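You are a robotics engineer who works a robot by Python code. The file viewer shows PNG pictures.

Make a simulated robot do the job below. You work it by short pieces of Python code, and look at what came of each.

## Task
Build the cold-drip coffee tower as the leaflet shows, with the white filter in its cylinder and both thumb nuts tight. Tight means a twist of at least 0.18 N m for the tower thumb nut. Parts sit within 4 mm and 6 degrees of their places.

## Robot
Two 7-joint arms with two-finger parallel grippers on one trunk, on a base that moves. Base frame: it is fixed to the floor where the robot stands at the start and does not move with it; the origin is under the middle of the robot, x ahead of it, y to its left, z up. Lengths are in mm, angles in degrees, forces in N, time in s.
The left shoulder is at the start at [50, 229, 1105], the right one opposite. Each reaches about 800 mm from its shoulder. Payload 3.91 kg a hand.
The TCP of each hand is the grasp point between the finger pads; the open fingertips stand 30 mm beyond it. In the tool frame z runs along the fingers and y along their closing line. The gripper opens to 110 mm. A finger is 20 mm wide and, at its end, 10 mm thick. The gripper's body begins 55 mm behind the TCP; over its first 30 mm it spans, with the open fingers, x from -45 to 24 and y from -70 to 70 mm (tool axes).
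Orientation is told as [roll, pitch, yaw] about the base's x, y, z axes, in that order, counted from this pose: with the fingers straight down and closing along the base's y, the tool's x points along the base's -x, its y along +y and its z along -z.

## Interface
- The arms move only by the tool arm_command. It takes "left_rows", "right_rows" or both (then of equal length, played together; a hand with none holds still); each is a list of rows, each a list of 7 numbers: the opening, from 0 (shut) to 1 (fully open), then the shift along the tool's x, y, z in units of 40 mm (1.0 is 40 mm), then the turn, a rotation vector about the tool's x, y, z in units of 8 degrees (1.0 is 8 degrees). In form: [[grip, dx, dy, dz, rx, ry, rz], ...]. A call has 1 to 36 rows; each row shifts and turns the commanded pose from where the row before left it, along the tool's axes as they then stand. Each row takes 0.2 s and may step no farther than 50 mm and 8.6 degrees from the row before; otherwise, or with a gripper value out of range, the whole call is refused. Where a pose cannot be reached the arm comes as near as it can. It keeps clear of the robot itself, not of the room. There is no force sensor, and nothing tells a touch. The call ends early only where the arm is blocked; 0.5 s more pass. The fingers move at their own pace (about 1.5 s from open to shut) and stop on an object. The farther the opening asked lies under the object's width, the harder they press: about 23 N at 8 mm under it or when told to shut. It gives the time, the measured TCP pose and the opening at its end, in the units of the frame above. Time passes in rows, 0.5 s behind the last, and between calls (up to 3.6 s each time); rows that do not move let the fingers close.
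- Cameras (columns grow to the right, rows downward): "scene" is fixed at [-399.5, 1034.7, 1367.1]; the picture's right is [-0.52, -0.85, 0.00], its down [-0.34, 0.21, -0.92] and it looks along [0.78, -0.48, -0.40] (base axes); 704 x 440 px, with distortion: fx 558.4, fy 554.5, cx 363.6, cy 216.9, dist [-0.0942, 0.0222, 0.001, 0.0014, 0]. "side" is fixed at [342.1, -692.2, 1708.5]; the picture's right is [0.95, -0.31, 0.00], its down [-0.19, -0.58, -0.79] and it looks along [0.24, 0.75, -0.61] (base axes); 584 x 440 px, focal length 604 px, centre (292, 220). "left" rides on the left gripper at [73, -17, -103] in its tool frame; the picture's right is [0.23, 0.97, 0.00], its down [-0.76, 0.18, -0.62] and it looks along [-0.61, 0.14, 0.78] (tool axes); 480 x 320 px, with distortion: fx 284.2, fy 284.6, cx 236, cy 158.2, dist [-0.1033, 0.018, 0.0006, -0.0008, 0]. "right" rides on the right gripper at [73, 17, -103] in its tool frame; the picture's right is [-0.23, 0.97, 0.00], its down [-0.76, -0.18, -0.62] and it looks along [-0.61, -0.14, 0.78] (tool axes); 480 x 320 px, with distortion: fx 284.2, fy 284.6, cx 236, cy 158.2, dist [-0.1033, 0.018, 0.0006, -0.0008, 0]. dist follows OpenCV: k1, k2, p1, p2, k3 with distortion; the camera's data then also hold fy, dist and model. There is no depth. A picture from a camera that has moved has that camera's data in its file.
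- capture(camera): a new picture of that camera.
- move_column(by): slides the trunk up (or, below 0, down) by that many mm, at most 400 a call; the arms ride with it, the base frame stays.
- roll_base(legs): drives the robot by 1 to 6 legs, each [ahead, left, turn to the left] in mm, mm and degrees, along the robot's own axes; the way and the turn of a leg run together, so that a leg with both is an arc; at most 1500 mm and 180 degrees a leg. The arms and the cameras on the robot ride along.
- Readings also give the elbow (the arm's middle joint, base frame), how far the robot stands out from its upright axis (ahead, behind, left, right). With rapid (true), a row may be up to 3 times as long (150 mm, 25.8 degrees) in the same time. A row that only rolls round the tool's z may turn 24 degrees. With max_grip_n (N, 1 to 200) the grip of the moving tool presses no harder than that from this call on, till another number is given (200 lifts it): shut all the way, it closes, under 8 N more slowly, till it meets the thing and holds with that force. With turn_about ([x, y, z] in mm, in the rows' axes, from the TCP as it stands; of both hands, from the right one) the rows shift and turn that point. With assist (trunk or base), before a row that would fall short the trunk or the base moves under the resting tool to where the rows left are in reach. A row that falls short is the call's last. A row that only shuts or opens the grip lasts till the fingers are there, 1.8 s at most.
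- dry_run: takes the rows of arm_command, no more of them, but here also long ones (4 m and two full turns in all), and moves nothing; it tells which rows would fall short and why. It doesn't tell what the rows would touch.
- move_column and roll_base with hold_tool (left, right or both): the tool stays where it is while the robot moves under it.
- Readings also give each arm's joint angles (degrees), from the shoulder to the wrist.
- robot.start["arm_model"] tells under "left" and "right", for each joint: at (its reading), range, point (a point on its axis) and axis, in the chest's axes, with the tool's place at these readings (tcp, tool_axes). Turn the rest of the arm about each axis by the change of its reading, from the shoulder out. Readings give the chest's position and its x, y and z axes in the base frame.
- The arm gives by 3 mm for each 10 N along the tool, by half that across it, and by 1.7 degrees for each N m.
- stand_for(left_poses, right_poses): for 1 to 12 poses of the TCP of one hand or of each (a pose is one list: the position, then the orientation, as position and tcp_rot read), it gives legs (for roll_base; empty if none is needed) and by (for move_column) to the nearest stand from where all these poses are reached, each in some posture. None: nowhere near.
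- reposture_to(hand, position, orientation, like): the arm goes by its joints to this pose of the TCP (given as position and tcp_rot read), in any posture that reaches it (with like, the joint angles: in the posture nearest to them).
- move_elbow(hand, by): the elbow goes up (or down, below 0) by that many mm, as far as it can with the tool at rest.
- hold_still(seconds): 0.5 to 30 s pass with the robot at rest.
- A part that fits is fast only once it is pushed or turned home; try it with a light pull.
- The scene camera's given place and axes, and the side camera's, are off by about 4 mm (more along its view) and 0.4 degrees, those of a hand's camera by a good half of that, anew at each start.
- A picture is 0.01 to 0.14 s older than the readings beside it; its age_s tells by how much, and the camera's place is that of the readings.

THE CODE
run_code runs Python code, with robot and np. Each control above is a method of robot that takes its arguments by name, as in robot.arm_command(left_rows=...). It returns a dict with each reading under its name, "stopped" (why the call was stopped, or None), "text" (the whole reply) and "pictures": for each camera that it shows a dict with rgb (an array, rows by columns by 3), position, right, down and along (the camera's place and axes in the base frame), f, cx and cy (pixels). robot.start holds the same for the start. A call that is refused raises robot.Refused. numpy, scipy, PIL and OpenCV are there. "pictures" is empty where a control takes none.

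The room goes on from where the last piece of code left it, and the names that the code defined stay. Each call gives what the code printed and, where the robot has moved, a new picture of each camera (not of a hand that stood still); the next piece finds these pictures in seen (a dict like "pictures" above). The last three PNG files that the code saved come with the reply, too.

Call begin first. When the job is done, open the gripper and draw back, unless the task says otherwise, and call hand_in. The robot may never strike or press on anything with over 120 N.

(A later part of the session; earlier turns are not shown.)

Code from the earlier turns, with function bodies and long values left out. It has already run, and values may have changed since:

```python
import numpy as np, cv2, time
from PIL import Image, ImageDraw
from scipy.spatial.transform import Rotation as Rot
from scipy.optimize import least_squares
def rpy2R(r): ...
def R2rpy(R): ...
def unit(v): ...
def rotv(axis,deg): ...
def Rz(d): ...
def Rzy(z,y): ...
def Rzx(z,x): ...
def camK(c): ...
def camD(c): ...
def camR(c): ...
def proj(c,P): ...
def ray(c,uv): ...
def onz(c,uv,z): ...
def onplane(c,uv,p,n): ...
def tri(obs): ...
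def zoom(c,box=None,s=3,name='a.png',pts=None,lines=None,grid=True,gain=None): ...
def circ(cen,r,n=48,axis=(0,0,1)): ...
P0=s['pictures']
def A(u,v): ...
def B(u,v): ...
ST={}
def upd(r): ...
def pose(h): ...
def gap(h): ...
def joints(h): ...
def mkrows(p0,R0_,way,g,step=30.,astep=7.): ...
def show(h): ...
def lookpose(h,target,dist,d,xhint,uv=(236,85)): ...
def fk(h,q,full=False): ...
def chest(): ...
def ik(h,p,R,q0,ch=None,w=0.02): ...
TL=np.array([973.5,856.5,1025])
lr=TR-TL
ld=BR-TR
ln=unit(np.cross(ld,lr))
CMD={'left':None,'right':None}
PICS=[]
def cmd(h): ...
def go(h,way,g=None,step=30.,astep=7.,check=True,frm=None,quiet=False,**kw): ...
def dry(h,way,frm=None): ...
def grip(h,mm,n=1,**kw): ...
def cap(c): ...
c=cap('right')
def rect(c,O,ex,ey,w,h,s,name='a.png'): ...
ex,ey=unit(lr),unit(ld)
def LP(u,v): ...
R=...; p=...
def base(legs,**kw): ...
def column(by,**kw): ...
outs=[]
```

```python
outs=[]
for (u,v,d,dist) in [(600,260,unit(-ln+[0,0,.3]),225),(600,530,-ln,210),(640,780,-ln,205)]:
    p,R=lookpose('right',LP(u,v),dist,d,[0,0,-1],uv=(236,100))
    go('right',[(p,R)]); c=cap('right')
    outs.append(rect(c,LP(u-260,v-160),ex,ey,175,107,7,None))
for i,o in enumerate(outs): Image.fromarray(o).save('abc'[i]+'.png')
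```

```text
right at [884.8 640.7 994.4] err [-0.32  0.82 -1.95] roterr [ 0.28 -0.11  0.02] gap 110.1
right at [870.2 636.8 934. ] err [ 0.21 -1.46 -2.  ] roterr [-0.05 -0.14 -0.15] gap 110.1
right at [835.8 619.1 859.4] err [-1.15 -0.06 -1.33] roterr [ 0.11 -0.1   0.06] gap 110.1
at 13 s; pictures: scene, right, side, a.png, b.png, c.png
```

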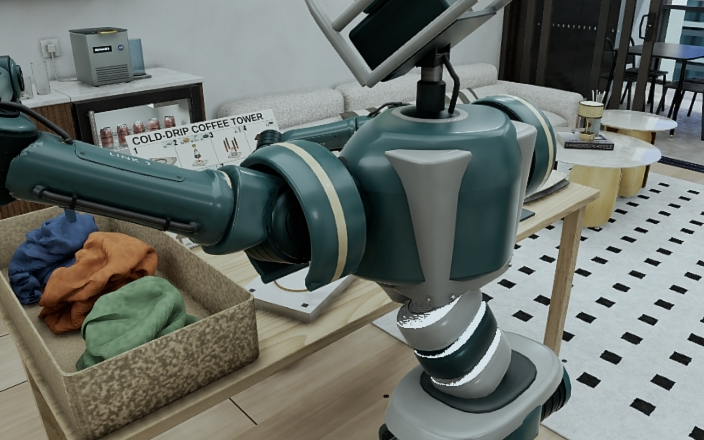

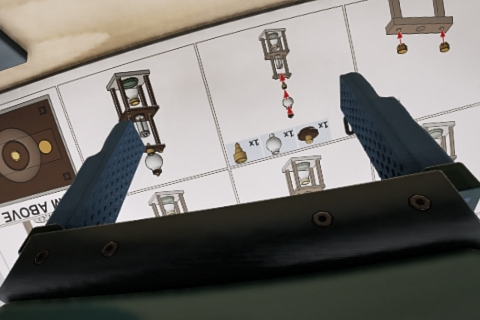

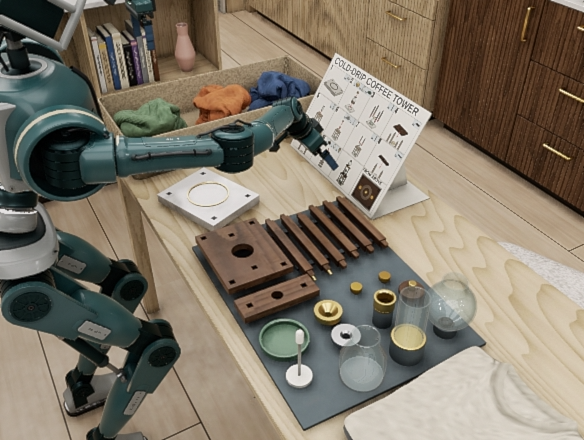

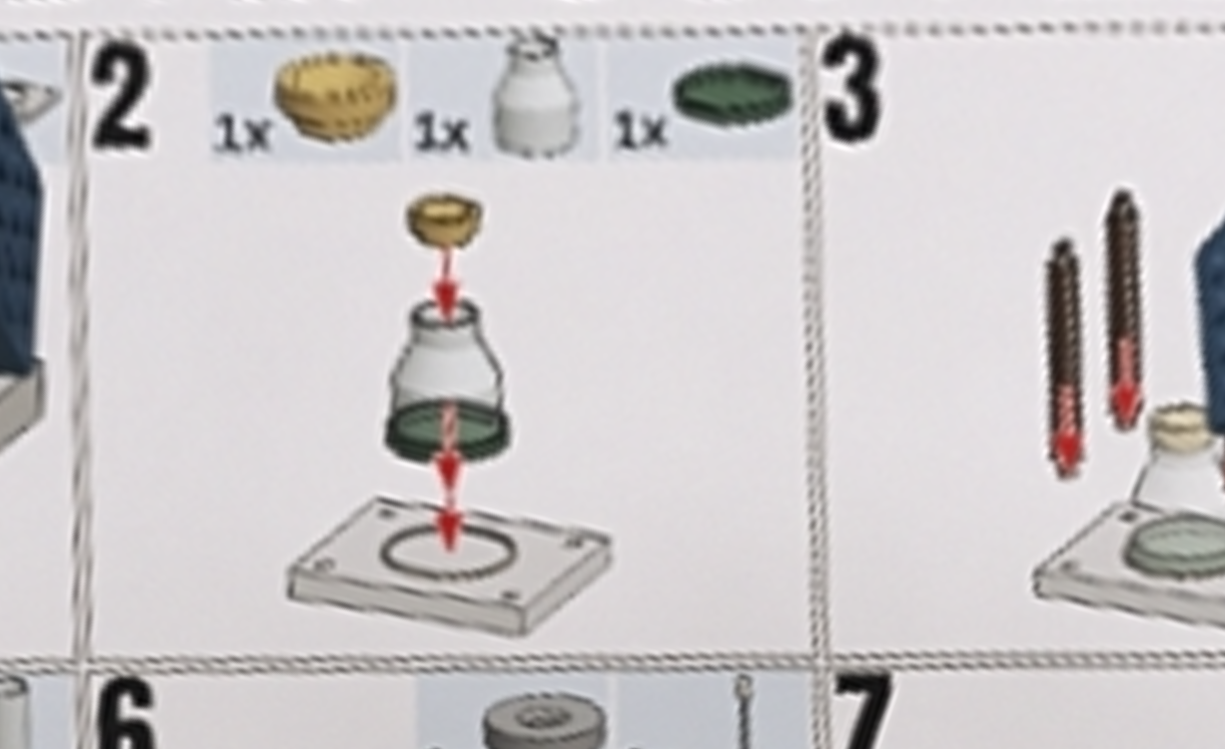

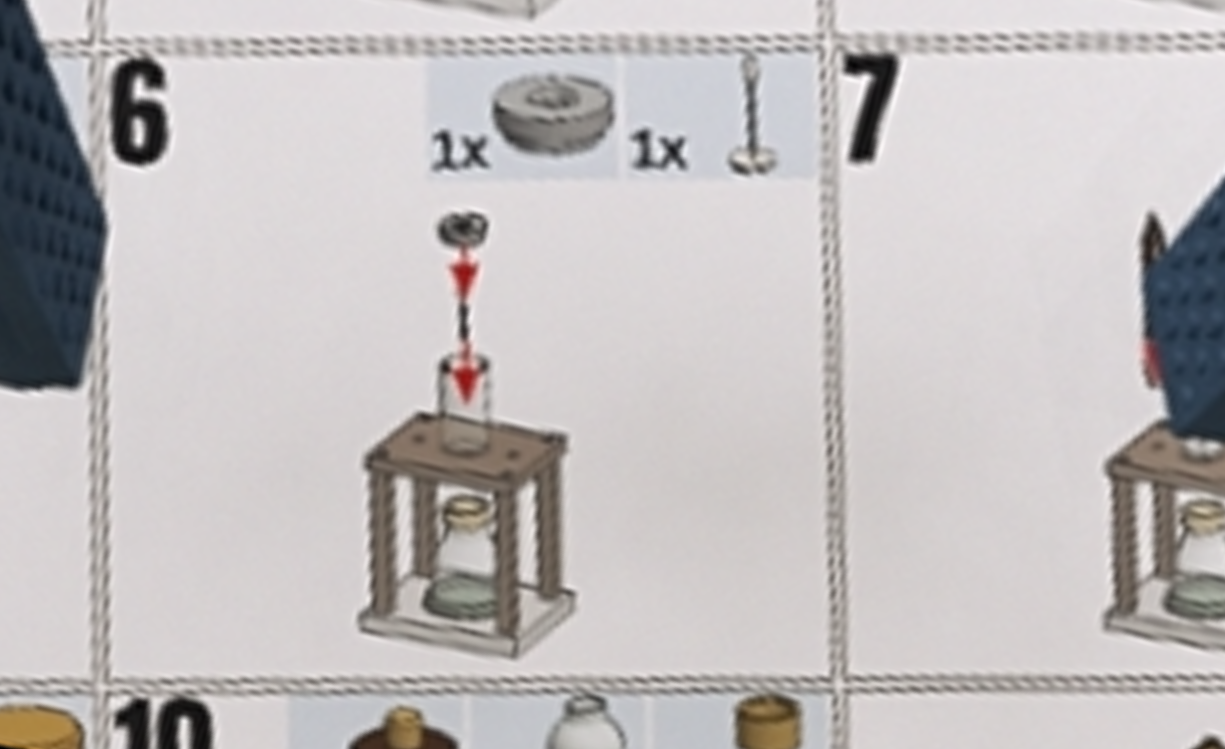

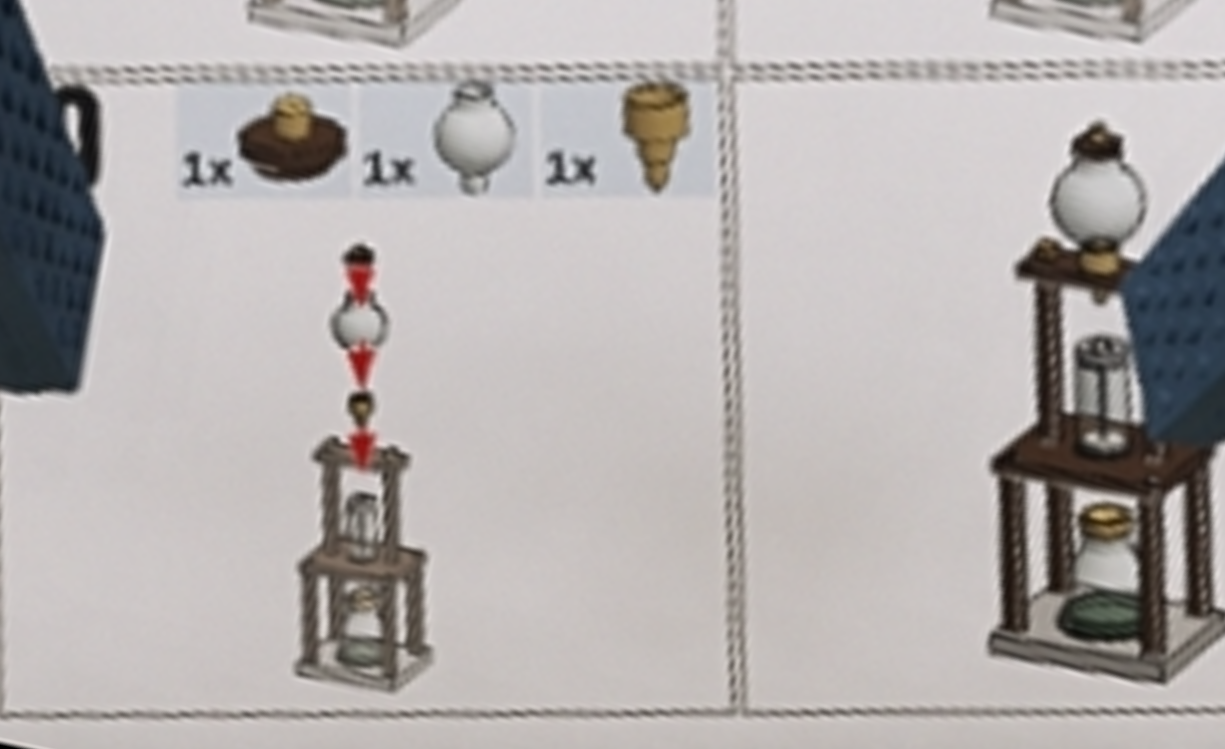

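```python
outs=[]
for (u,v,d,dist) in [(900,780,-ln,215),(1080,390,unit(-ln+[0,0,.2]),260),(290,660,-ln,260)]:
    p,R=lookpose('right',LP(u,v),dist,d,[0,0,-1],uv=(236,100))
    go('right',[(p,R)]); c=cap('right')
    outs.append(rect(c,LP(u-260,v-270),ex,ey,175,180,6,None))
for i,o in enumerate(outs): Image.fromarray(o).save('abc'[i]+'.png')
```

```text
right at [847.1 533.  864. ] err [ 1.2   0.51 -1.19] roterr [ 0.19 -0.09  0.12] gap 110.1
right at [869.7 474.1 977.4] err [ 1.02  0.37 -0.95] roterr [ 0.16 -0.04  0.25] gap 110.1
right at [787.2 727.3 923.4] err [1.63 0.38 0.39] roterr [-0.13 -0.16 -0.01] gap 110.1
at 18 s; pictures: scene, right, side, a.png, b.png, c.png
```

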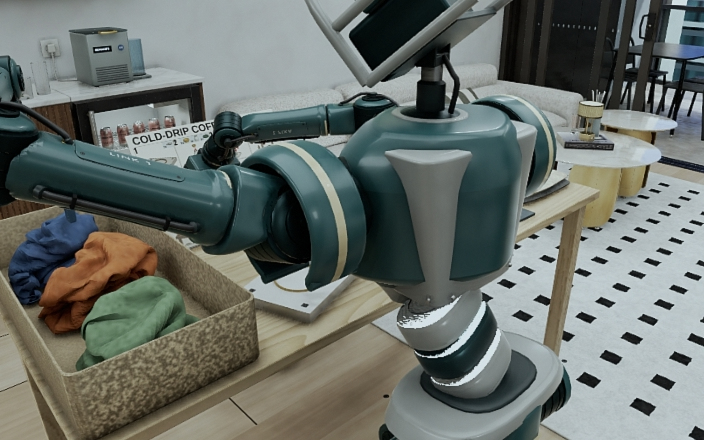

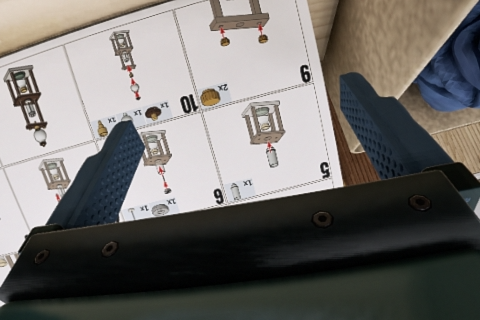

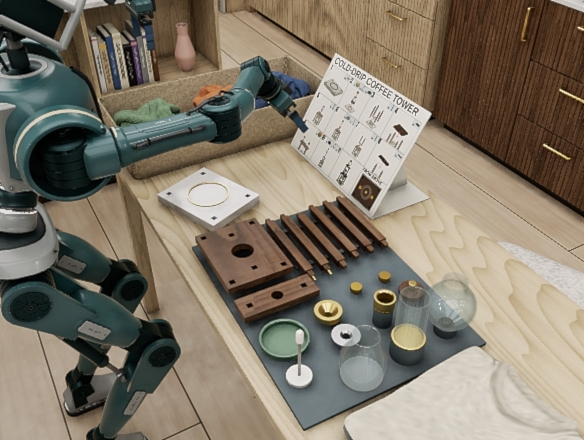

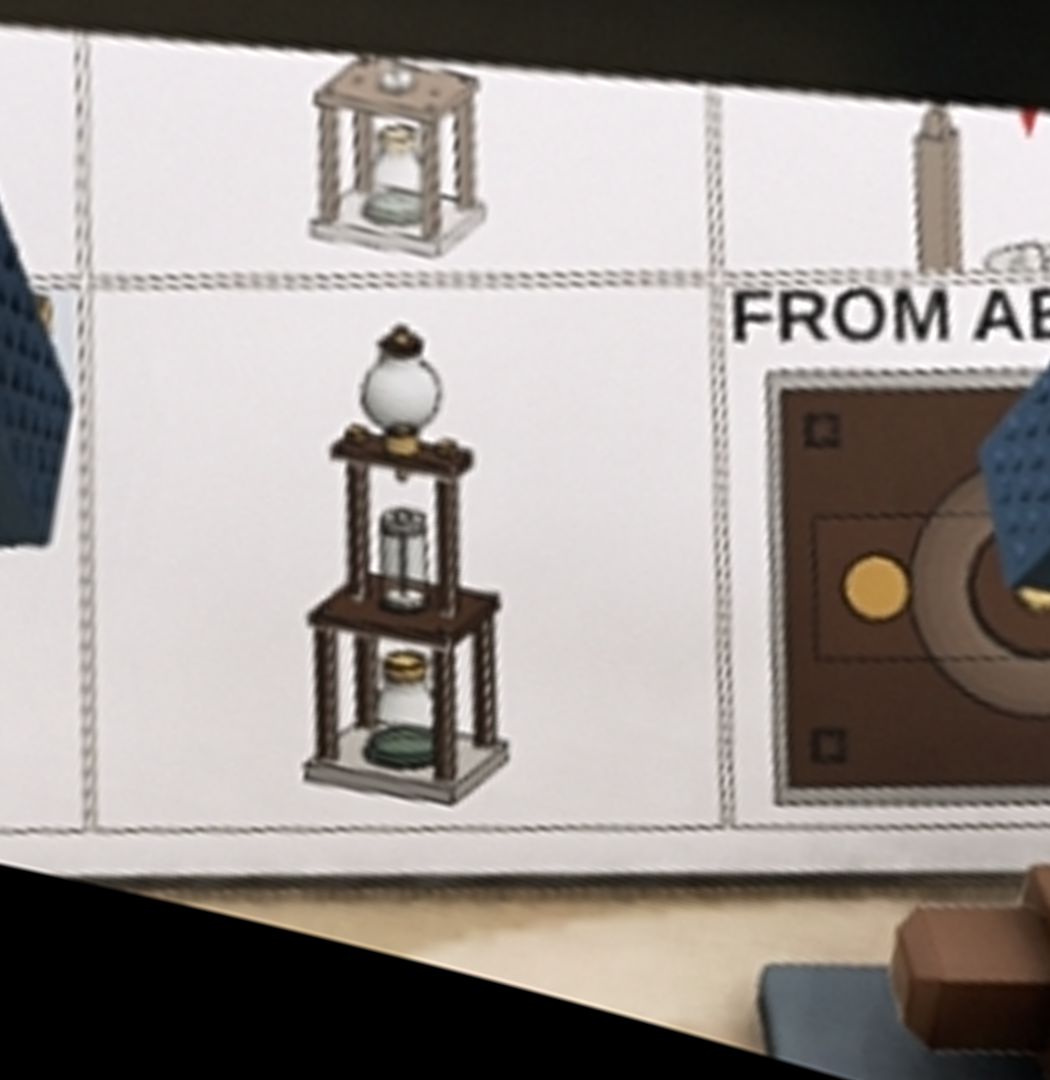

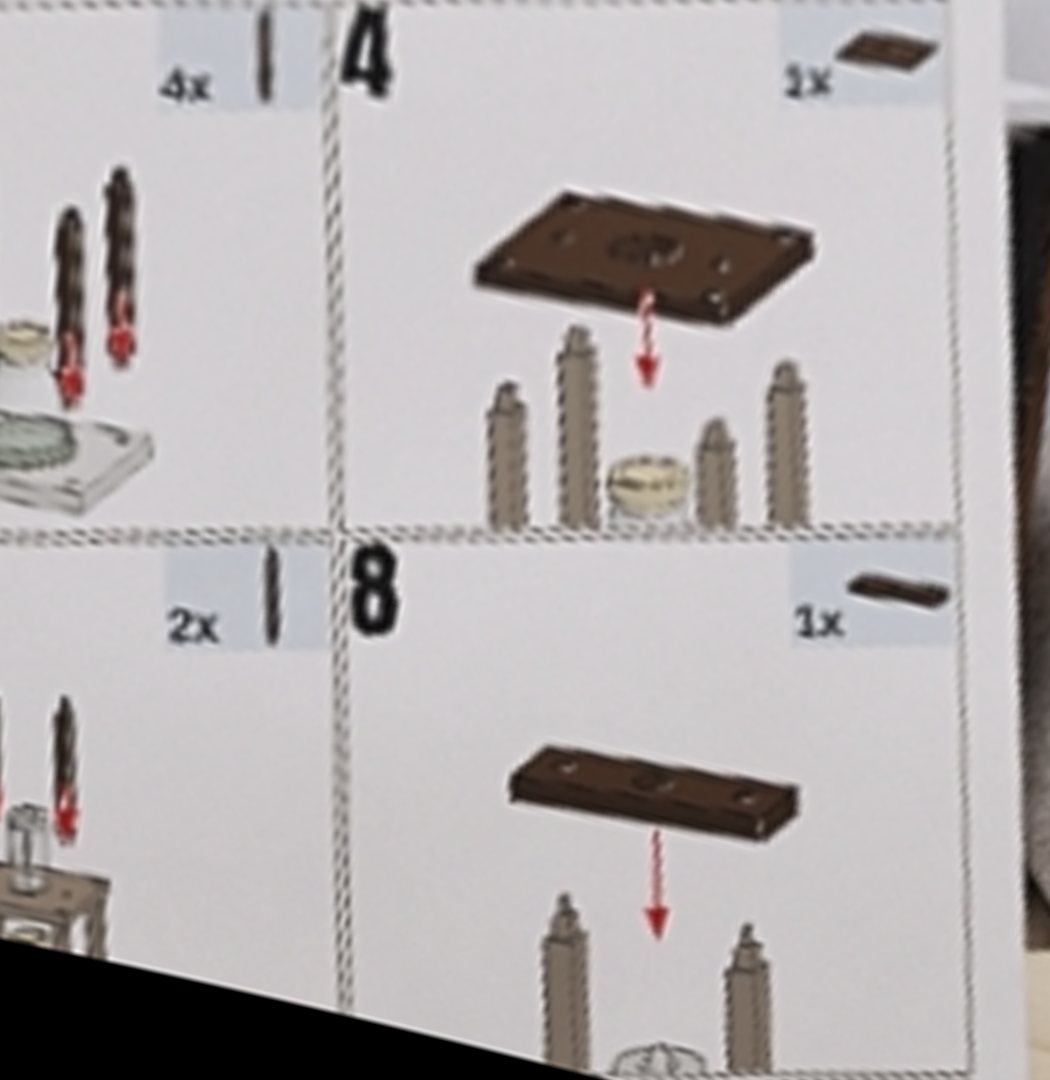

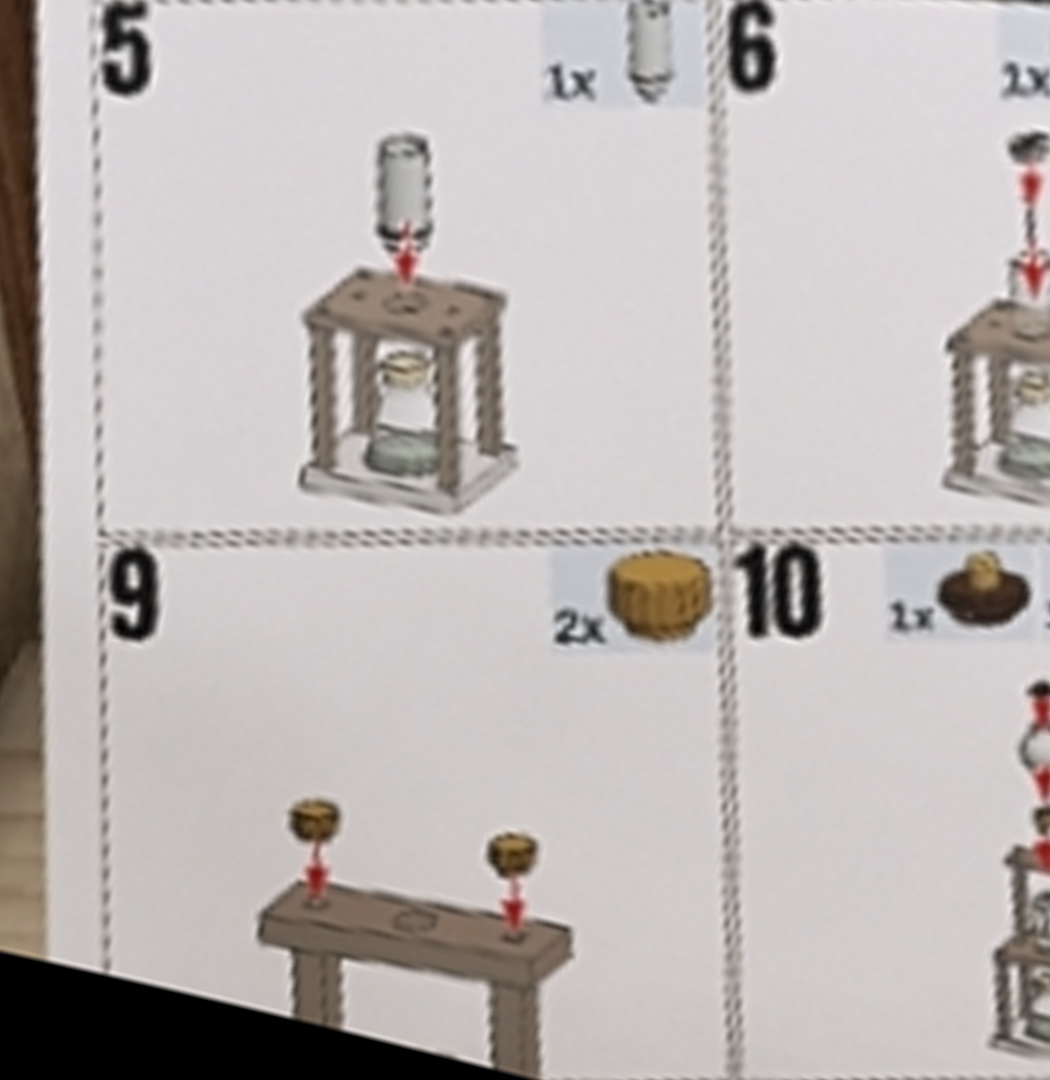

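```python
RD=rpy2R([0,0,11.5])
go('right',[([700,660,1020],rpy2R([0,-15,11.5]))])
base([[0,-150,0]])
BC=np.array([534,618,785.])
CAL=[]
for yaw,tilt,dist in [(11.5,22,300),(60,22,280),(110,22,280),(-35,22,280)]:
    d=Rz(yaw)@np.array([np.sin(np.radians(tilt)),0,-np.cos(np.radians(tilt))])
    p,R=lookpose('right',BC,dist,d,Rz(yaw)@[-1,0,0],uv=(236,95))
    print(p,R2rpy(R),dry('right',[(p,R)]))
```

```text
right at [ 701.6  658.  1019.9] err [ 1.6 -2.  -0.1] roterr [ 0.19  0.04 -0.15] gap 110.1
base [172.5, 425.9, 11.6] None
[490.1  603.21 954.6 ] [ 6.22  3.55 11.5 ] every row is in reach
[519.73 581.81 936.06] [ 6.22  3.55 60.  ] every row is in reach
[552.55 583.81 936.06] [  6.22   3.55 110.  ] right hand would fall short: row 11, 12, 13, 14, 15 (row 11: joint 7 at its end (1 is at the shoulder); short by 8.0 mm and 4.0 degrees; another posture of the arm reaches the last pose; with assist the robot looks for a place from which the rows are in reach)
[499.19 635.37 936.06] [  6.22   3.55 -35.  ] every row is in reach
at 22 s; pictures: scene, right, left, side
```

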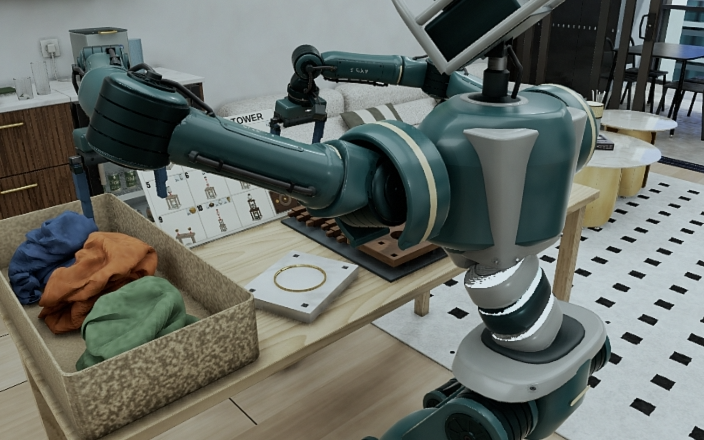

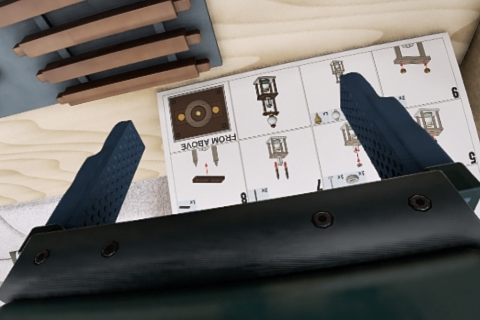

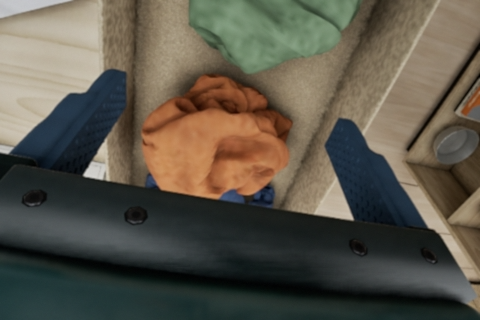

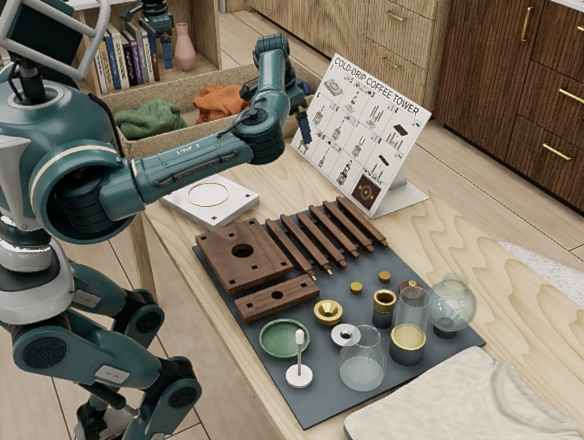

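```python
def view(h,target,yaw,tilt,dist,uv=(236,95),roll=0):
    d=Rz(yaw)@np.array([np.sin(np.radians(tilt)),0,-np.cos(np.radians(tilt))])
    xh=Rz(yaw)@np.array([-np.cos(np.radians(tilt)),0,-np.sin(np.radians(tilt))])
    return lookpose(h,target,dist,d,rotv(d,roll)@xh,uv=uv)
for yaw,tilt,dist,roll in [(11.5,22,300,0),(11.5,5,300,0),(45,40,300,0),(80,22,280,0),(70,5,330,0),(30,22,250,0),(-35,22,280,0),(-70,10,290,0),(-100,10,290,0),(90,30,320,100)]:
    p,R=view('right',BC,yaw,tilt,dist,roll=roll)
    try:
        go('right',[(p,R)]); CAL.append(cap('right'))
    except RuntimeError as e: print(yaw,tilt,str(e)[:150])
def sheet(cs,name='a.png',cols=3,s=1):
    ims=[(c['rgb'] if isinstance(c,dict) else np.array(c)) for c in cs]; h,w=ims[0].shape[:2]
    o=np.zeros((h*((len(ims)+cols-1)//cols),w*cols,3),np.uint8)
    for i,m in enumerate(ims): o[i//cols*h:i//cols*h+m.shape[0],i%cols*w:i%cols*w+m.shape[1]]=m[:h,:w]
    im=Image.fromarray(o); im.resize((int(im.width*s),int(im.height*s)),Image.BICUBIC).save(name)
sheet(CAL)
```

```text
right at [489.8 603.4 956.6] err [-0.3   0.19  2.  ] roterr [ 0.05  0.17 -0.21] gap 110.1
right at [541.8 613.4 961.8] err [ 1.14 -0.1   1.17] roterr [ 0.34  0.12 -0.03] gap 110.1
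right at [469.7 545.9 935.7] err [-0.38 -0.07  3.6 ] roterr [ 0.22  0.16 -0.03] gap 110.1
right at [532.3 580.1 937.1] err [-0.67  0.99  1.04] roterr [-0.06 -0.01  0.1 ] gap 110.1
right at [540.5 616.8 990.9] err [ 0.08 -2.07  0.38] roterr [0.38 0.34 0.03] gap 110.1
right at [512.4 598.5 907.5] err [-0.88 -0.91 -0.74] roterr [ 0.17  0.27 -0.22] gap 110.1
right at [500.2 634.4 938.9] err [ 1.01 -0.97  2.84] roterr [-0.01  0.19 -0.19] gap 110.1
right at [526.9 623.4 951.6] err [ 1.02 -0.12  0.99] roterr [ 0.36  0.05 -0.12] gap 110.1
right at [530.1 627.6 951.2] err [0.37 0.76 0.59] roterr [ 0.04 -0.08 -0.22] gap 110.1
right at [552.6 511.7 949.9] err [-1.   -1.02  1.12] roterr [0.15 0.15 0.28] gap 110.1
at 41 s; pictures: scene, right, side, a.png
```

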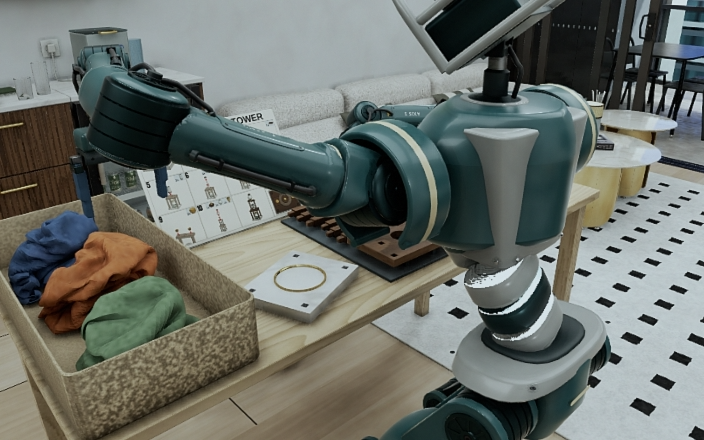

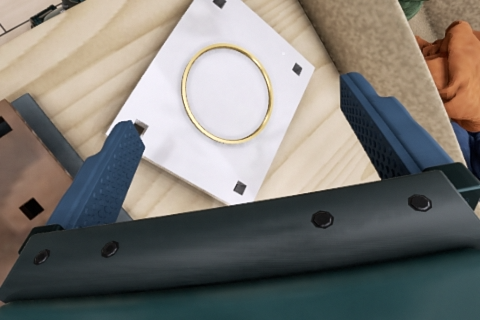

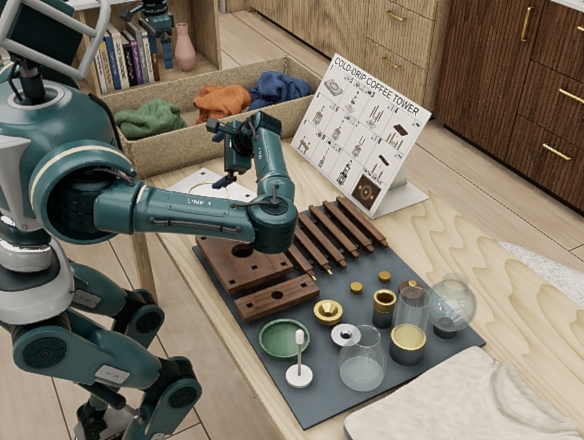

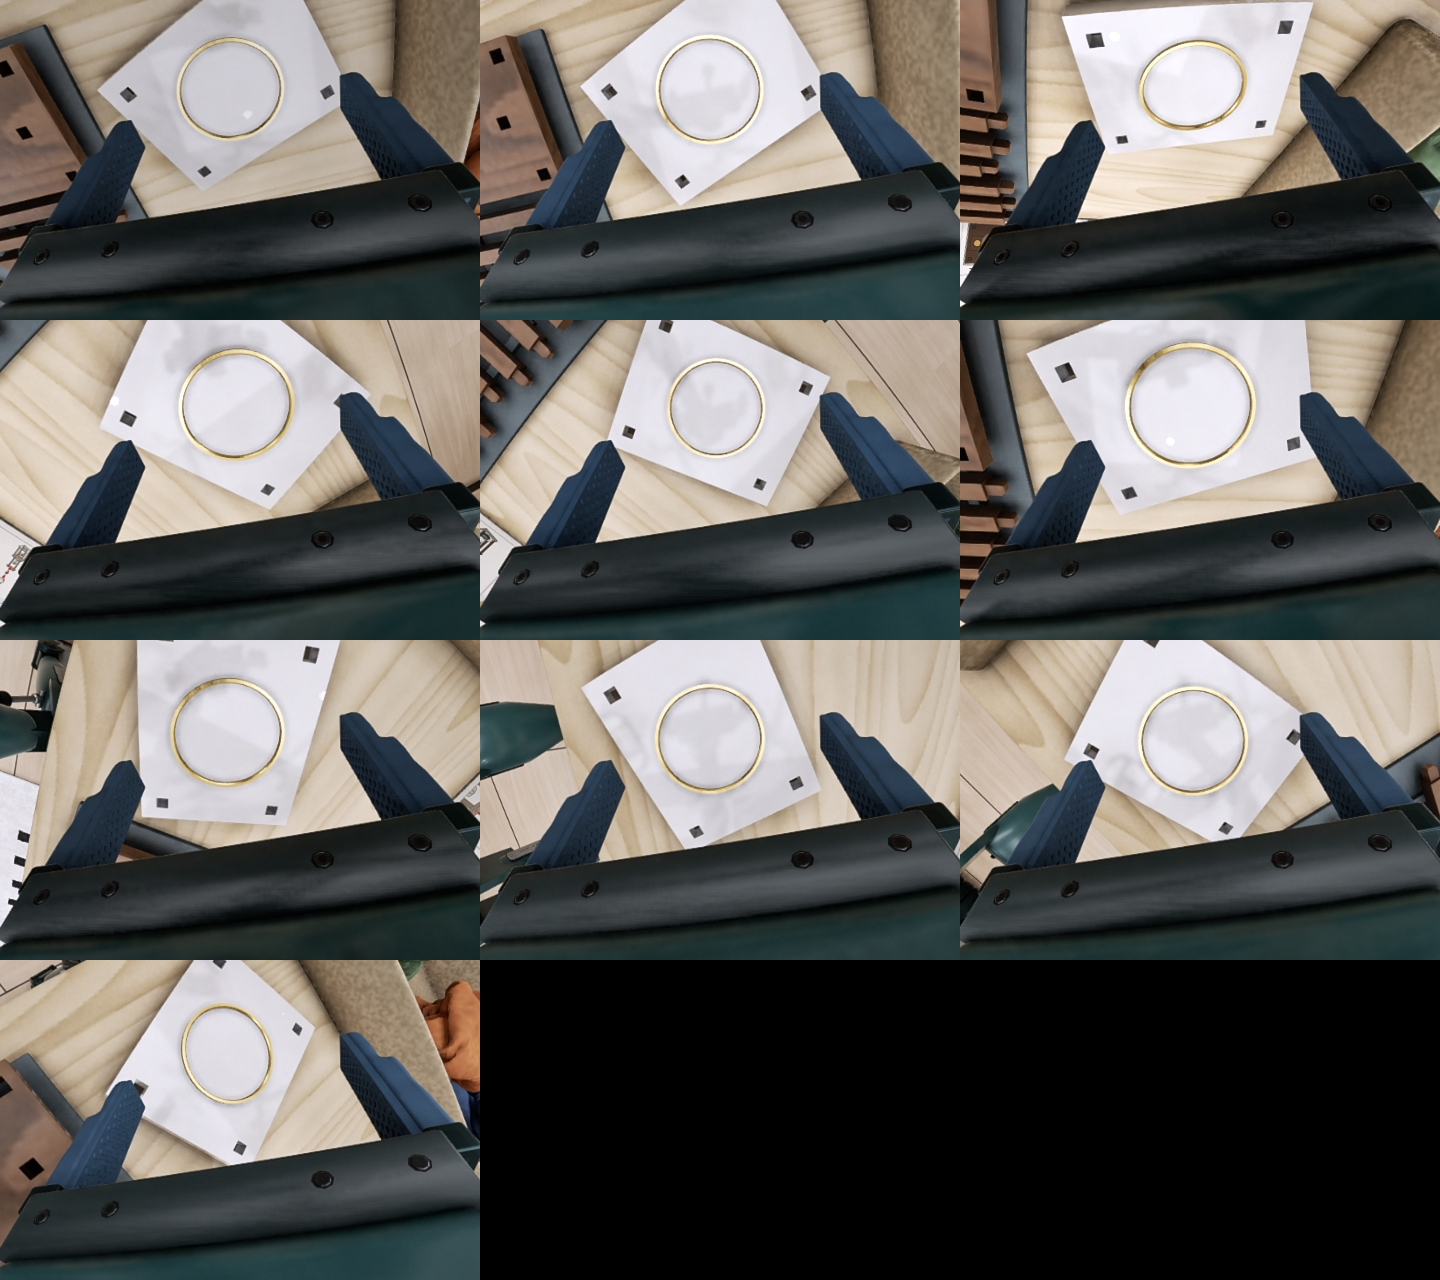

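```python
for c in CAL[:4]:
    p,R=c['tcp']; print(R.T@(c['position']-p), (R.T@camR(c)).T.ravel())
H0=np.array([[631.7,581.5,785],[527.5,514.5,785],[436.5,656,785],[540.8,722.6,785]])
def blob(c,uv,r=16,thr=None):
    g=c['rgb'].astype(float).mean(2); u,v=int(round(uv[0])),int(round(uv[1]))
    if u-r<0 or v-r<0 or u+r>=g.shape[1] or v+r>=g.shape[0]:
        pass
    x0,y0=max(0,u-r),max(0,v-r); w=g[y0:v+r+1,x0:u+r+1]
    if w.size<100: return None
    W=cv2.resize(w,None,fx=6,fy=6,interpolation=cv2.INTER_CUBIC)
    bg=np.percentile(W,70); m=(W<(thr or bg*0.72)).astype(np.uint8)
    n,lab,st,ce=cv2.connectedComponentsWithStats(m); best=None
    for i in range(1,n):
        x,y,ww,hh,a=st[i]
        if a<36*25 or a>36*420 or x==0 or y==0 or x+ww==W.shape[1] or y+hh==W.shape[0]: continue
        q=(ce[i]+.5)/6-.5+[x0,y0]
        if best is None or np.linalg.norm(q-uv)<np.linalg.norm(best[0]-uv): best=(q,a/36)
    return best
OBS=[]
for i,c in enumerate(CAL):
    for j,h in enumerate(H0):
        uv=proj(c,h)
        if not(3<uv[0]<477 and 0<uv[1]<300): continue
        b=blob(c,uv,20)
        if b is not None: OBS.append((i,j,b[0])); print(i,j,b[0],b[0]-uv,round(b[1]))
for j in range(4): print(j,tri([(CAL[i],uv) for i,jj,uv in OBS if jj==j]))
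```

```text
[  74.7    15.86 -102.88] [-0.23  0.97  0.   -0.76 -0.18 -0.62 -0.61 -0.14  0.78]
[  74.53   15.98 -102.87] [-0.23  0.97 -0.   -0.76 -0.18 -0.62 -0.61 -0.14  0.78]
[  74.08   16.61 -102.95] [-0.23  0.97  0.   -0.76 -0.18 -0.62 -0.61 -0.14  0.78]
[  74.47   16.71 -103.53] [-0.23  0.97 -0.   -0.76 -0.18 -0.62 -0.61 -0.14  0.78]
0 0 [204.16 171.14] [-7.33 -4.75] 90
0 1 [127.89  94.27] [-9.82 -5.84] 148
0 3 [326.97  91.74] [-6.65 -6.37] 123
1 0 [201.86 181.07] [-7.29 -4.67] 119
1 1 [128.73  91.3 ] [-8.83 -5.21] 150
1 3 [328.1   92.42] [-6.92 -6.26] 141
2 0 [161.58 139.26] [-4.23 -4.27] 84
2 1 [134.71  39.94] [-7.   -8.22] 226
2 2 [324.9   26.76] [-1.54 -8.97] 173
2 3 [300.24 123.71] [-1.28 -4.89] 68
3 0 [127.72  98.29] [-0.93 -8.77] 170
3 3 [267.25 169.25] [ 1.38 -6.98] 94
4 0 [148.31 111.72] [-1.11 -8.85] 120
4 2 [325.38  67.76] [-0.85 -9.89] 129
4 3 [279.35 163.91] [-0.49 -8.52] 98
5 0 [168.79 172.67] [-6.05 -7.86] 134
5 3 [333.21 123.26] [-3.68 -8.75] 144
6 0 [270.91 170.02] [-8.07  0.71] 96
6 1 [161.96 162.59] [-8.22  1.16] 108
6 3 [310.46  14.13] [-10.92   0.93] 220
7 0 [315.9  142.83] [-6.74  4.7 ] 126
7 1 [215.96 191.42] [-6.35  4.9 ] 109
7 2 [131.95  54.83] [-7.84  6.75] 184
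8 1 [265.38 187.87] [-3.53  8.29] 107
8 2 [130.9 110.9] [-2.59 10.05] 153
9 0 [239.52 187.58] [-9.45 -2.12] 113
9 3 [296.81  68.78] [-8.17 -3.85] 75
0 (array([626.37, 573.79, 782.82]), array([ 0.6,  0.7,  0.3, -0. , -0.2, -1.7,  1.5, -1.1,  1. ,  0.5, -0.5,  1.1, -0.1,  0.2,  0.1,  0.9,  1.2,  1.3]))
1 (array([521.07, 506.83, 785.78]), array([ 0.8,  0.8,  0.5, -0.4,  0.9, -1.2, -0.7,  0.8,  0.2,  1. ,  0.9, -0.4]))
2 (array([430.15, 648.  , 785.41]), array([ 0.9, -0.5,  2.3,  0.7,  1.2,  1.4,  1.3, -0.3]))
3 (array([534.41, 715.2 , 783.13]), array([ 0.3,  0.6, -0.2,  0.3,  0.1, -1.3,  1.3, -0.6,  1.5,  0.6, -0.7,  0.5, -0.6,  0.2,  1.4,  1.4]))
at 41 s; pictures: none, as the robot has not moved
```

```python
def fixcam(c,d):
    R=camR(c); R2=R@Rot.from_rotvec(np.radians(d[3:6])).as_matrix()
    o=dict(c); o['position']=c['position']+R@d[:3]; o['right'],o['down'],o['along']=R2.T; return o
def holes(x):
    cx,cy,z,a,w,l=x; return np.array([np.array([cx,cy,z])+Rz(a)@[sx*w/2,sy*l/2,0] for sx,sy in[(1,-1),(-1,-1),(-1,1),(1,1)]])
def res(x):
    H=holes(x[6:]); cs=[fixcam(c,x[:6]) for c in CAL]
    return np.r_[np.concatenate([proj(cs[i],H[j])-uv for i,j,uv in OBS]),x[:3]/2.5*.5,x[3:6]/.25*.5]
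r=least_squares(res,np.r_[np.zeros(6),528,611,784,33,124,168]); print(r.x, r.fun[:-6].std()); 
print(np.sqrt(np.diag(np.linalg.inv(r.jac.T@r.jac)))*.5)
for k,(i,j,uv) in enumerate(OBS): print(i,j,r.fun[2*k:2*k+2])
off=np.array([c['tcp'][1].T@(c['position']-c['tcp'][0]) for c in PICS if c['name']=='right']); print(off.mean(0),off.std(0))
Rm=Rot.from_matrix([c['tcp'][1].T@camR(c) for c in PICS if c['name']=='right']); M=Rm.mean(); print(M.as_matrix().T, np.degrees((Rm*M.inv()).as_rotvec()).std(0))
```

```text
[ -1.03   0.1   -1.91  -0.16   0.46  -0.18 528.05 611.32 785.32  33.28 124.5  168.93] 0.6826350535136769
[0.86 0.98 2.16 0.15 0.16 0.22 0.15 0.15 0.46 0.24 0.95 1.29]
0 0 [0.14 0.85]
0 1 [0.23 0.88]
0 3 [0.06 0.59]
1 0 [-0.24 -0.32]
1 1 [-0.13 -0.22]
1 3 [-0.54 -0.25]
2 0 [-0.4  -0.89]
2 1 [-0.15 -1.09]
2 2 [-0.37 -0.63]
2 3 [-0.23 -0.66]
3 0 [ 0.89 -0.18]
3 3 [0.75 0.01]
4 0 [0.   0.61]
4 2 [0.77 0.34]
4 3 [0.86 0.61]
5 0 [-0.71  1.63]
5 3 [-0.71  0.84]
6 0 [-0.71  0.03]
6 1 [-0.88  0.21]
6 3 [-0.73 -0.28]
7 0 [-0.91  0.23]
7 1 [-0.07 -0.07]
7 2 [0.24 0.69]
8 1 [ 0.3  -1.79]
8 2 [ 0.24 -0.97]
9 0 [ 1.54 -0.05]
9 3 [1.22 0.04]
[  73.35   16.73 -103.34] [1.06 0.8  1.26]
[[-0.23  0.97  0.  ]
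 [-0.76 -0.18 -0.62]
 [-0.61 -0.14  0.78]] [0.12 0.09 0.06]
at 41 s; pictures: none, as the robot has not moved
```

```python
MO={'right':(np.array([73,17,-103.]),M.as_matrix())}
def camfrom(c,p,R,mount=None):
    cp,cR=mount or MO[c['name']]; o=dict(c); o['position']=p+R@cp; o['right'],o['down'],o['along']=(R@cR).T; return o
VP=[(11.5,22,300,0),(11.5,5,300,0),(45,40,300,0),(80,22,280,0),(70,5,330,0),(30,22,250,0),(-35,22,280,0),(-70,10,290,0),(-100,10,290,0),(90,30,320,100)]
for c,(yaw,tilt,dist,roll) in zip(CAL,VP): c['cmd']=view('right',BC,yaw,tilt,dist,roll=roll)
def avgcam(cs,w):
    w=np.array(w,float)/sum(w); o=dict(cs[0]); o['position']=sum(a*c['position'] for a,c in zip(w,cs))
    o['right'],o['down'],o['along']=Rot.from_matrix([camR(c) for c in cs]).mean(w).as_matrix().T; return o
for nm,w in [('cam',(1,0,0)),('tcp',(0,1,0)),('cmd',(0,0,1)),('cam+tcp',(1,1,0)),('all',(1,1,1)),('cam+cmd',(1,0,1))]:
    CS=[avgcam([c,camfrom(c,*c['tcp']),camfrom(c,*c['cmd'])],w) for c in CAL]
    def res(x):
        H=holes(x[6:]); cs=[fixcam(c,x[:6]) for c in CS]
        return np.r_[np.concatenate([proj(cs[i],H[j])-uv for i,j,uv in OBS]),x[:3]/2.5*.3,x[3:6]/.25*.3]
    r=least_squares(res,np.r_[np.zeros(6),528,611,784,33,124,168]); print(nm,r.x, r.fun[:-6].std())
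```

```text
cam [ -2.07   0.3   -3.79  -0.2    0.72  -0.47 528.05 611.24 785.32  33.63 125.31 170.04] 0.6620272639246362
tcp [  0.61   0.66  -6.32  -0.33   0.21  -0.25 528.95 612.37 786.43  33.19 125.6  170.83] 0.658773133286369
cmd [  1.49  -1.95   3.49  -0.34   0.07  -0.04 529.32 612.63 783.49  33.11 122.81 165.89] 0.5201989658917062
cam+tcp [ -0.7    0.24  -3.96  -0.27   0.46  -0.36 528.51 611.82 785.87  33.41 124.99 169.79] 0.5156034215101133
all [  0.05  -0.71  -0.5   -0.29   0.32  -0.25 528.8  612.11 785.08  33.3  123.84 167.93] 0.3398507735680195
cam+cmd [ -0.26  -1.17   1.37  -0.27   0.39  -0.25 528.71 611.96 784.4   33.36 123.41 167.07] 0.3480221471191134
at 41 s; pictures: none, as the robot has not moved
```

```python
FIX={'right':np.array([0.05,-0.71,-0.5,-0.29,0.32,-0.25]),'left':np.zeros(6)}
c=P0['left']; MO['left']=(np.array([73,-17,-103.]), np.diag([1,-1,1.])@MO['right'][1]@np.diag([-1,1,1.]))
print(MO['left'][1].T)
NB={'left':0,'right':0}
def refine(h,r):
    # blend readings into my estimate of the commanded pose (free air only)
    p,R=CMD[h]; ps=[pose(h)]
    if h in r['pictures']:
        c=r['pictures'][h]; Rc=camR(c)@MO[h][1].T; ps.append((c['position']-Rc@MO[h][0],Rc))
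    pm=np.mean([a for a,b in ps],0); Rm=Rot.from_matrix([b for a,b in ps]).mean().as_matrix()
    NB[h]+=1; k=max(0.2,1/(NB[h]+0.5))
    CMD[h]=(p+k*(pm-p), Rot.from_rotvec(k*Rot.from_matrix(Rm@R.T).as_rotvec()).as_matrix()@R)
def mv(h,way,free=True,**kw):
    if CMD[h] is None: NB[h]=0
    r=go(h,way,**kw)
    if free: refine(h,r)
    return r
def cap(n):
    r=robot.capture(camera=n); c=r['pictures'][n]; c['name']=n
    if n in('left','right'):
        c['tcp']=pose(n); c['cmd']=cmd(n); raw=dict(c); del raw['rgb']
        c=avgcam([c,camfrom(c,*c['tcp']),camfrom(c,*c['cmd'])],(1,1,1 if CMD[n] is not None else 0))
        Rc=camR(c)@MO[n][1].T; c['est']=(c['position']-Rc@MO[n][0],Rc)
        c=fixcam(c,FIX[n]); c['raw']=raw
    PICS.append(c); return c
S=[]
for t,yaw,tilt,dist in [((720,380,780),11.5,20,330),((830,400,780),11.5,22,300),((770,300,780),-40,25,280),((760,470,780),55,30,280),((570,340,790),11.5,15,300)]:
    p,R=view('right',t,yaw,tilt,dist)
    try:
        mv('right',[(p,R)]); S.append(cap('right'))
    except RuntimeError as e: print(yaw,tilt,str(e)[:250])
sheet(S,cols=2,s=1.6)
```

```text
[[ 0.23  0.97 -0.  ]
 [-0.76  0.18 -0.62]
 [-0.61  0.14  0.78]]
right at [671.6 363.9 980.2] err [-0.27 -0.45  0.91] roterr [ 0.01 -0.15  0.  ] gap 110.1
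right at [786.7 383.9 949.1] err [ 0.6  -1.31 -0.5 ] roterr [-0.27  0.2   0.01] gap 110.1
right at [731.4 326.7 928.2] err [ 0.58  1.32 -0.64] roterr [ 0.07  0.27 -0.4 ] gap 110.1
right at [730.6 415.3 923.5] err [-0.19 -2.97 -0.73] roterr [ 0.08  0.04 -2.19] gap 110.1
right at [543.6 330.9 963.8] err [-3.09  1.5  -0.14] roterr [ 0.14 -0.33 -1.71] gap 110.1
at 51 s; pictures: scene, right, side, a.png
```

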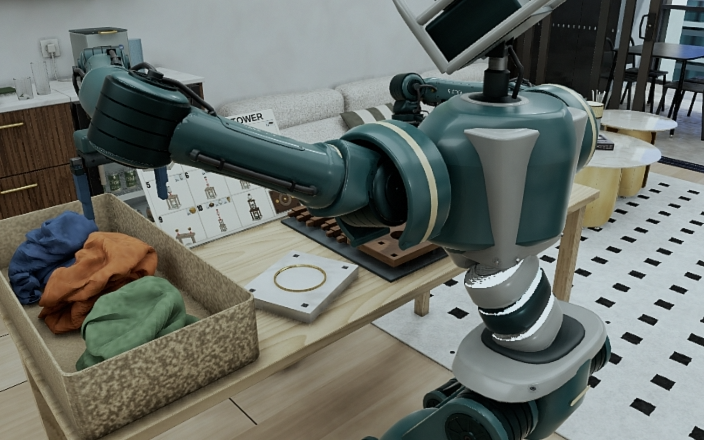

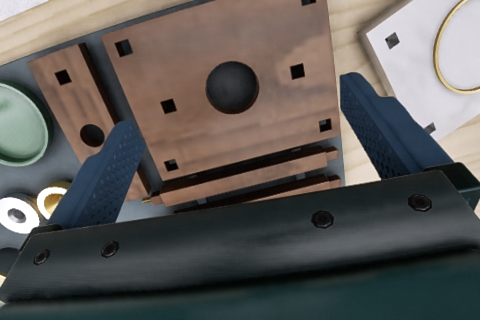

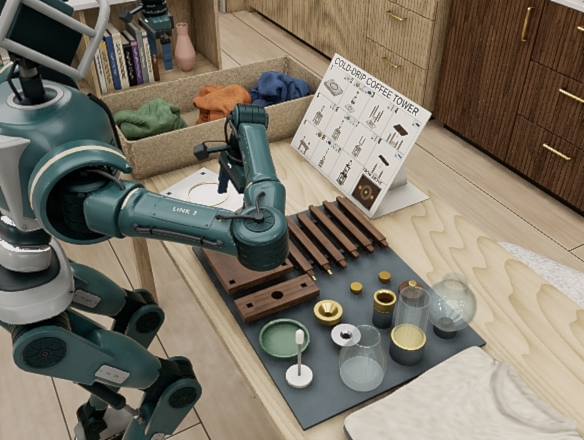

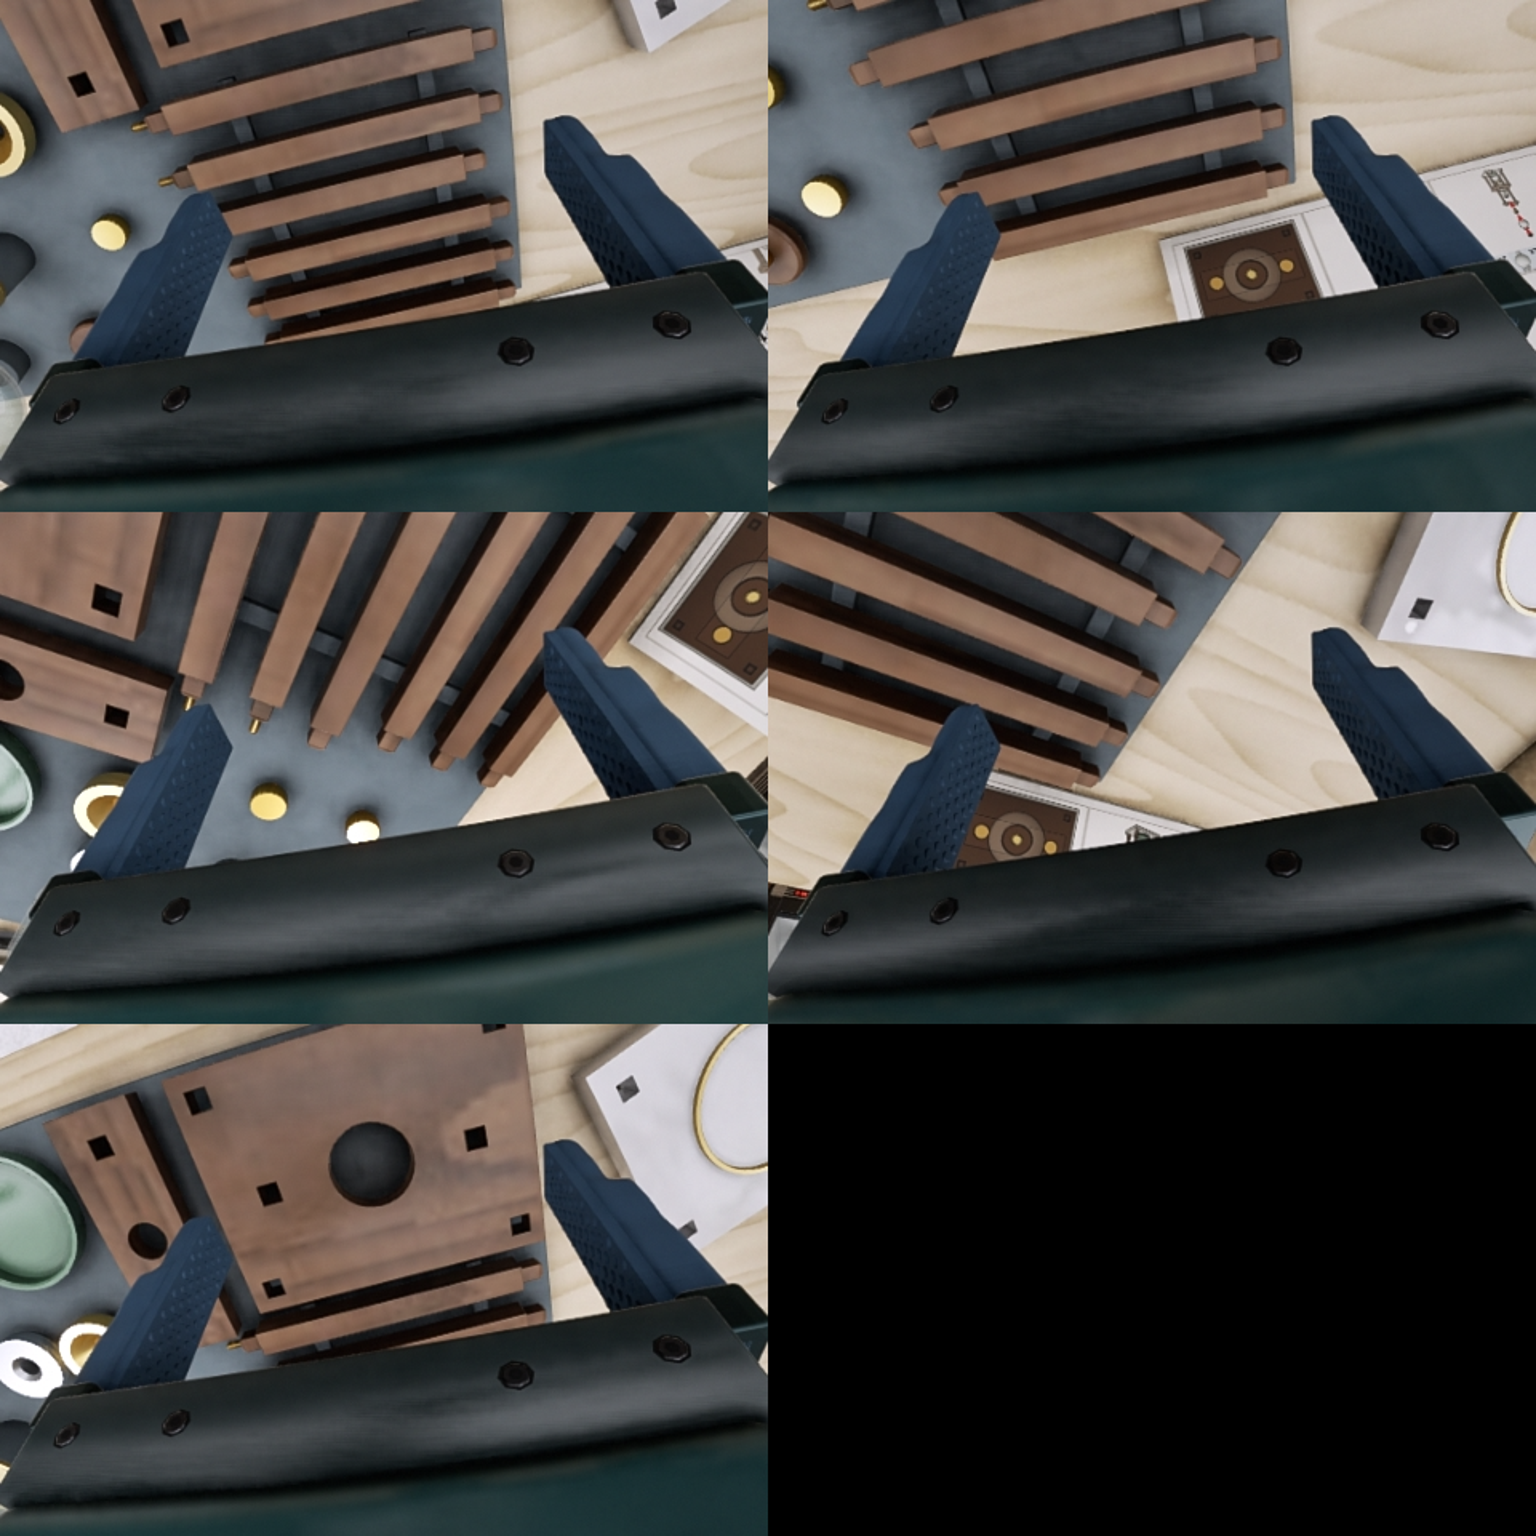

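```python
def refine(h,r):
    p,R=CMD[h]; ps=[pose(h)]
    if h in r['pictures']:
        c=r['pictures'][h]; Rc=camR(c)@MO[h][1].T; ps.append((c['position']-Rc@MO[h][0],Rc))
    pm=np.mean([a for a,b in ps],0); Rm=Rot.from_matrix([b for a,b in ps]).mean().as_matrix()
    rv=Rot.from_matrix(Rm@R.T).as_rotvec()
    NB[h]+=1; k=max(0.35,1/(NB[h]+0.5))
    if np.linalg.norm(pm-p)>3 or np.degrees(np.linalg.norm(rv))>0.7: k=1; NB[h]=1; print('  (pose estimate reset)')
    CMD[h]=(p+k*(pm-p), Rot.from_rotvec(k*rv).as_matrix()@R)
for i in (3,4):
    c=S[i]; raw=dict(c['raw']); raw['rgb']=c['rgb']; S[i]=fixcam(avgcam([raw,camfrom(raw,*c['tcp'])],(1,1)),FIX['right'])
CMD['right']=None
mv('right',[([600,300,1060],rpy2R([0,0,11.5]))])
base([[0,-200,0]])
for t,yaw,tilt,dist in [((590,180,790),11.5,15,330),((600,60,790),11.5,12,360),((740,110,790),11.5,12,360),((840,100,800),11.5,20,350),((740,10,820),-30,25,360),((760,100,800),45,35,380)]:
    p,R=view('right',t,yaw,tilt,dist)
    try:
        mv('right',[(p,R)]); S.append(cap('right'))
    except RuntimeError as e: print(yaw,tilt,str(e)[:250])
sheet(S[5:],cols=2,s=1.6)
```

```text
right at [ 600.4  301.6 1058.3] err [ 0.4  1.6 -1.7] roterr [-0.02  0.61  0.1 ] gap 110.1
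base [218.5, 223.8, 11.9] None
right at [560.  168.2 993. ] err [0.92 0.35 0.08] roterr [-0.18 -0.19  0.24] gap 110.1
right at [ 572.2   50.5 1025.2] err [-1.22  1.76  1.5 ] roterr [ 0.08 -0.03 -0.12] gap 110.1
right at [ 714.1  100.1 1022.4] err [ 0.68  1.36 -1.3 ] roterr [-0.03  0.05 -0.1 ] gap 110.1
right at [ 784.    83.4 1017.8] err [-1.17  0.41 -0.29] roterr [ 0.22  0.3  -0.13] gap 110.1
right at [ 667.6   42.  1040.2] err [-0.13 -3.1  -1.14] roterr [-0.08  0.11  0.2 ] gap 110.1
  (pose estimate reset)
right at [ 673.1    6.9 1020.6] err [0.14 2.05 0.15] roterr [ 0.09 -0.12 -0.6 ] gap 110.1
at 66 s; pictures: scene, right, left, side, a.png
```

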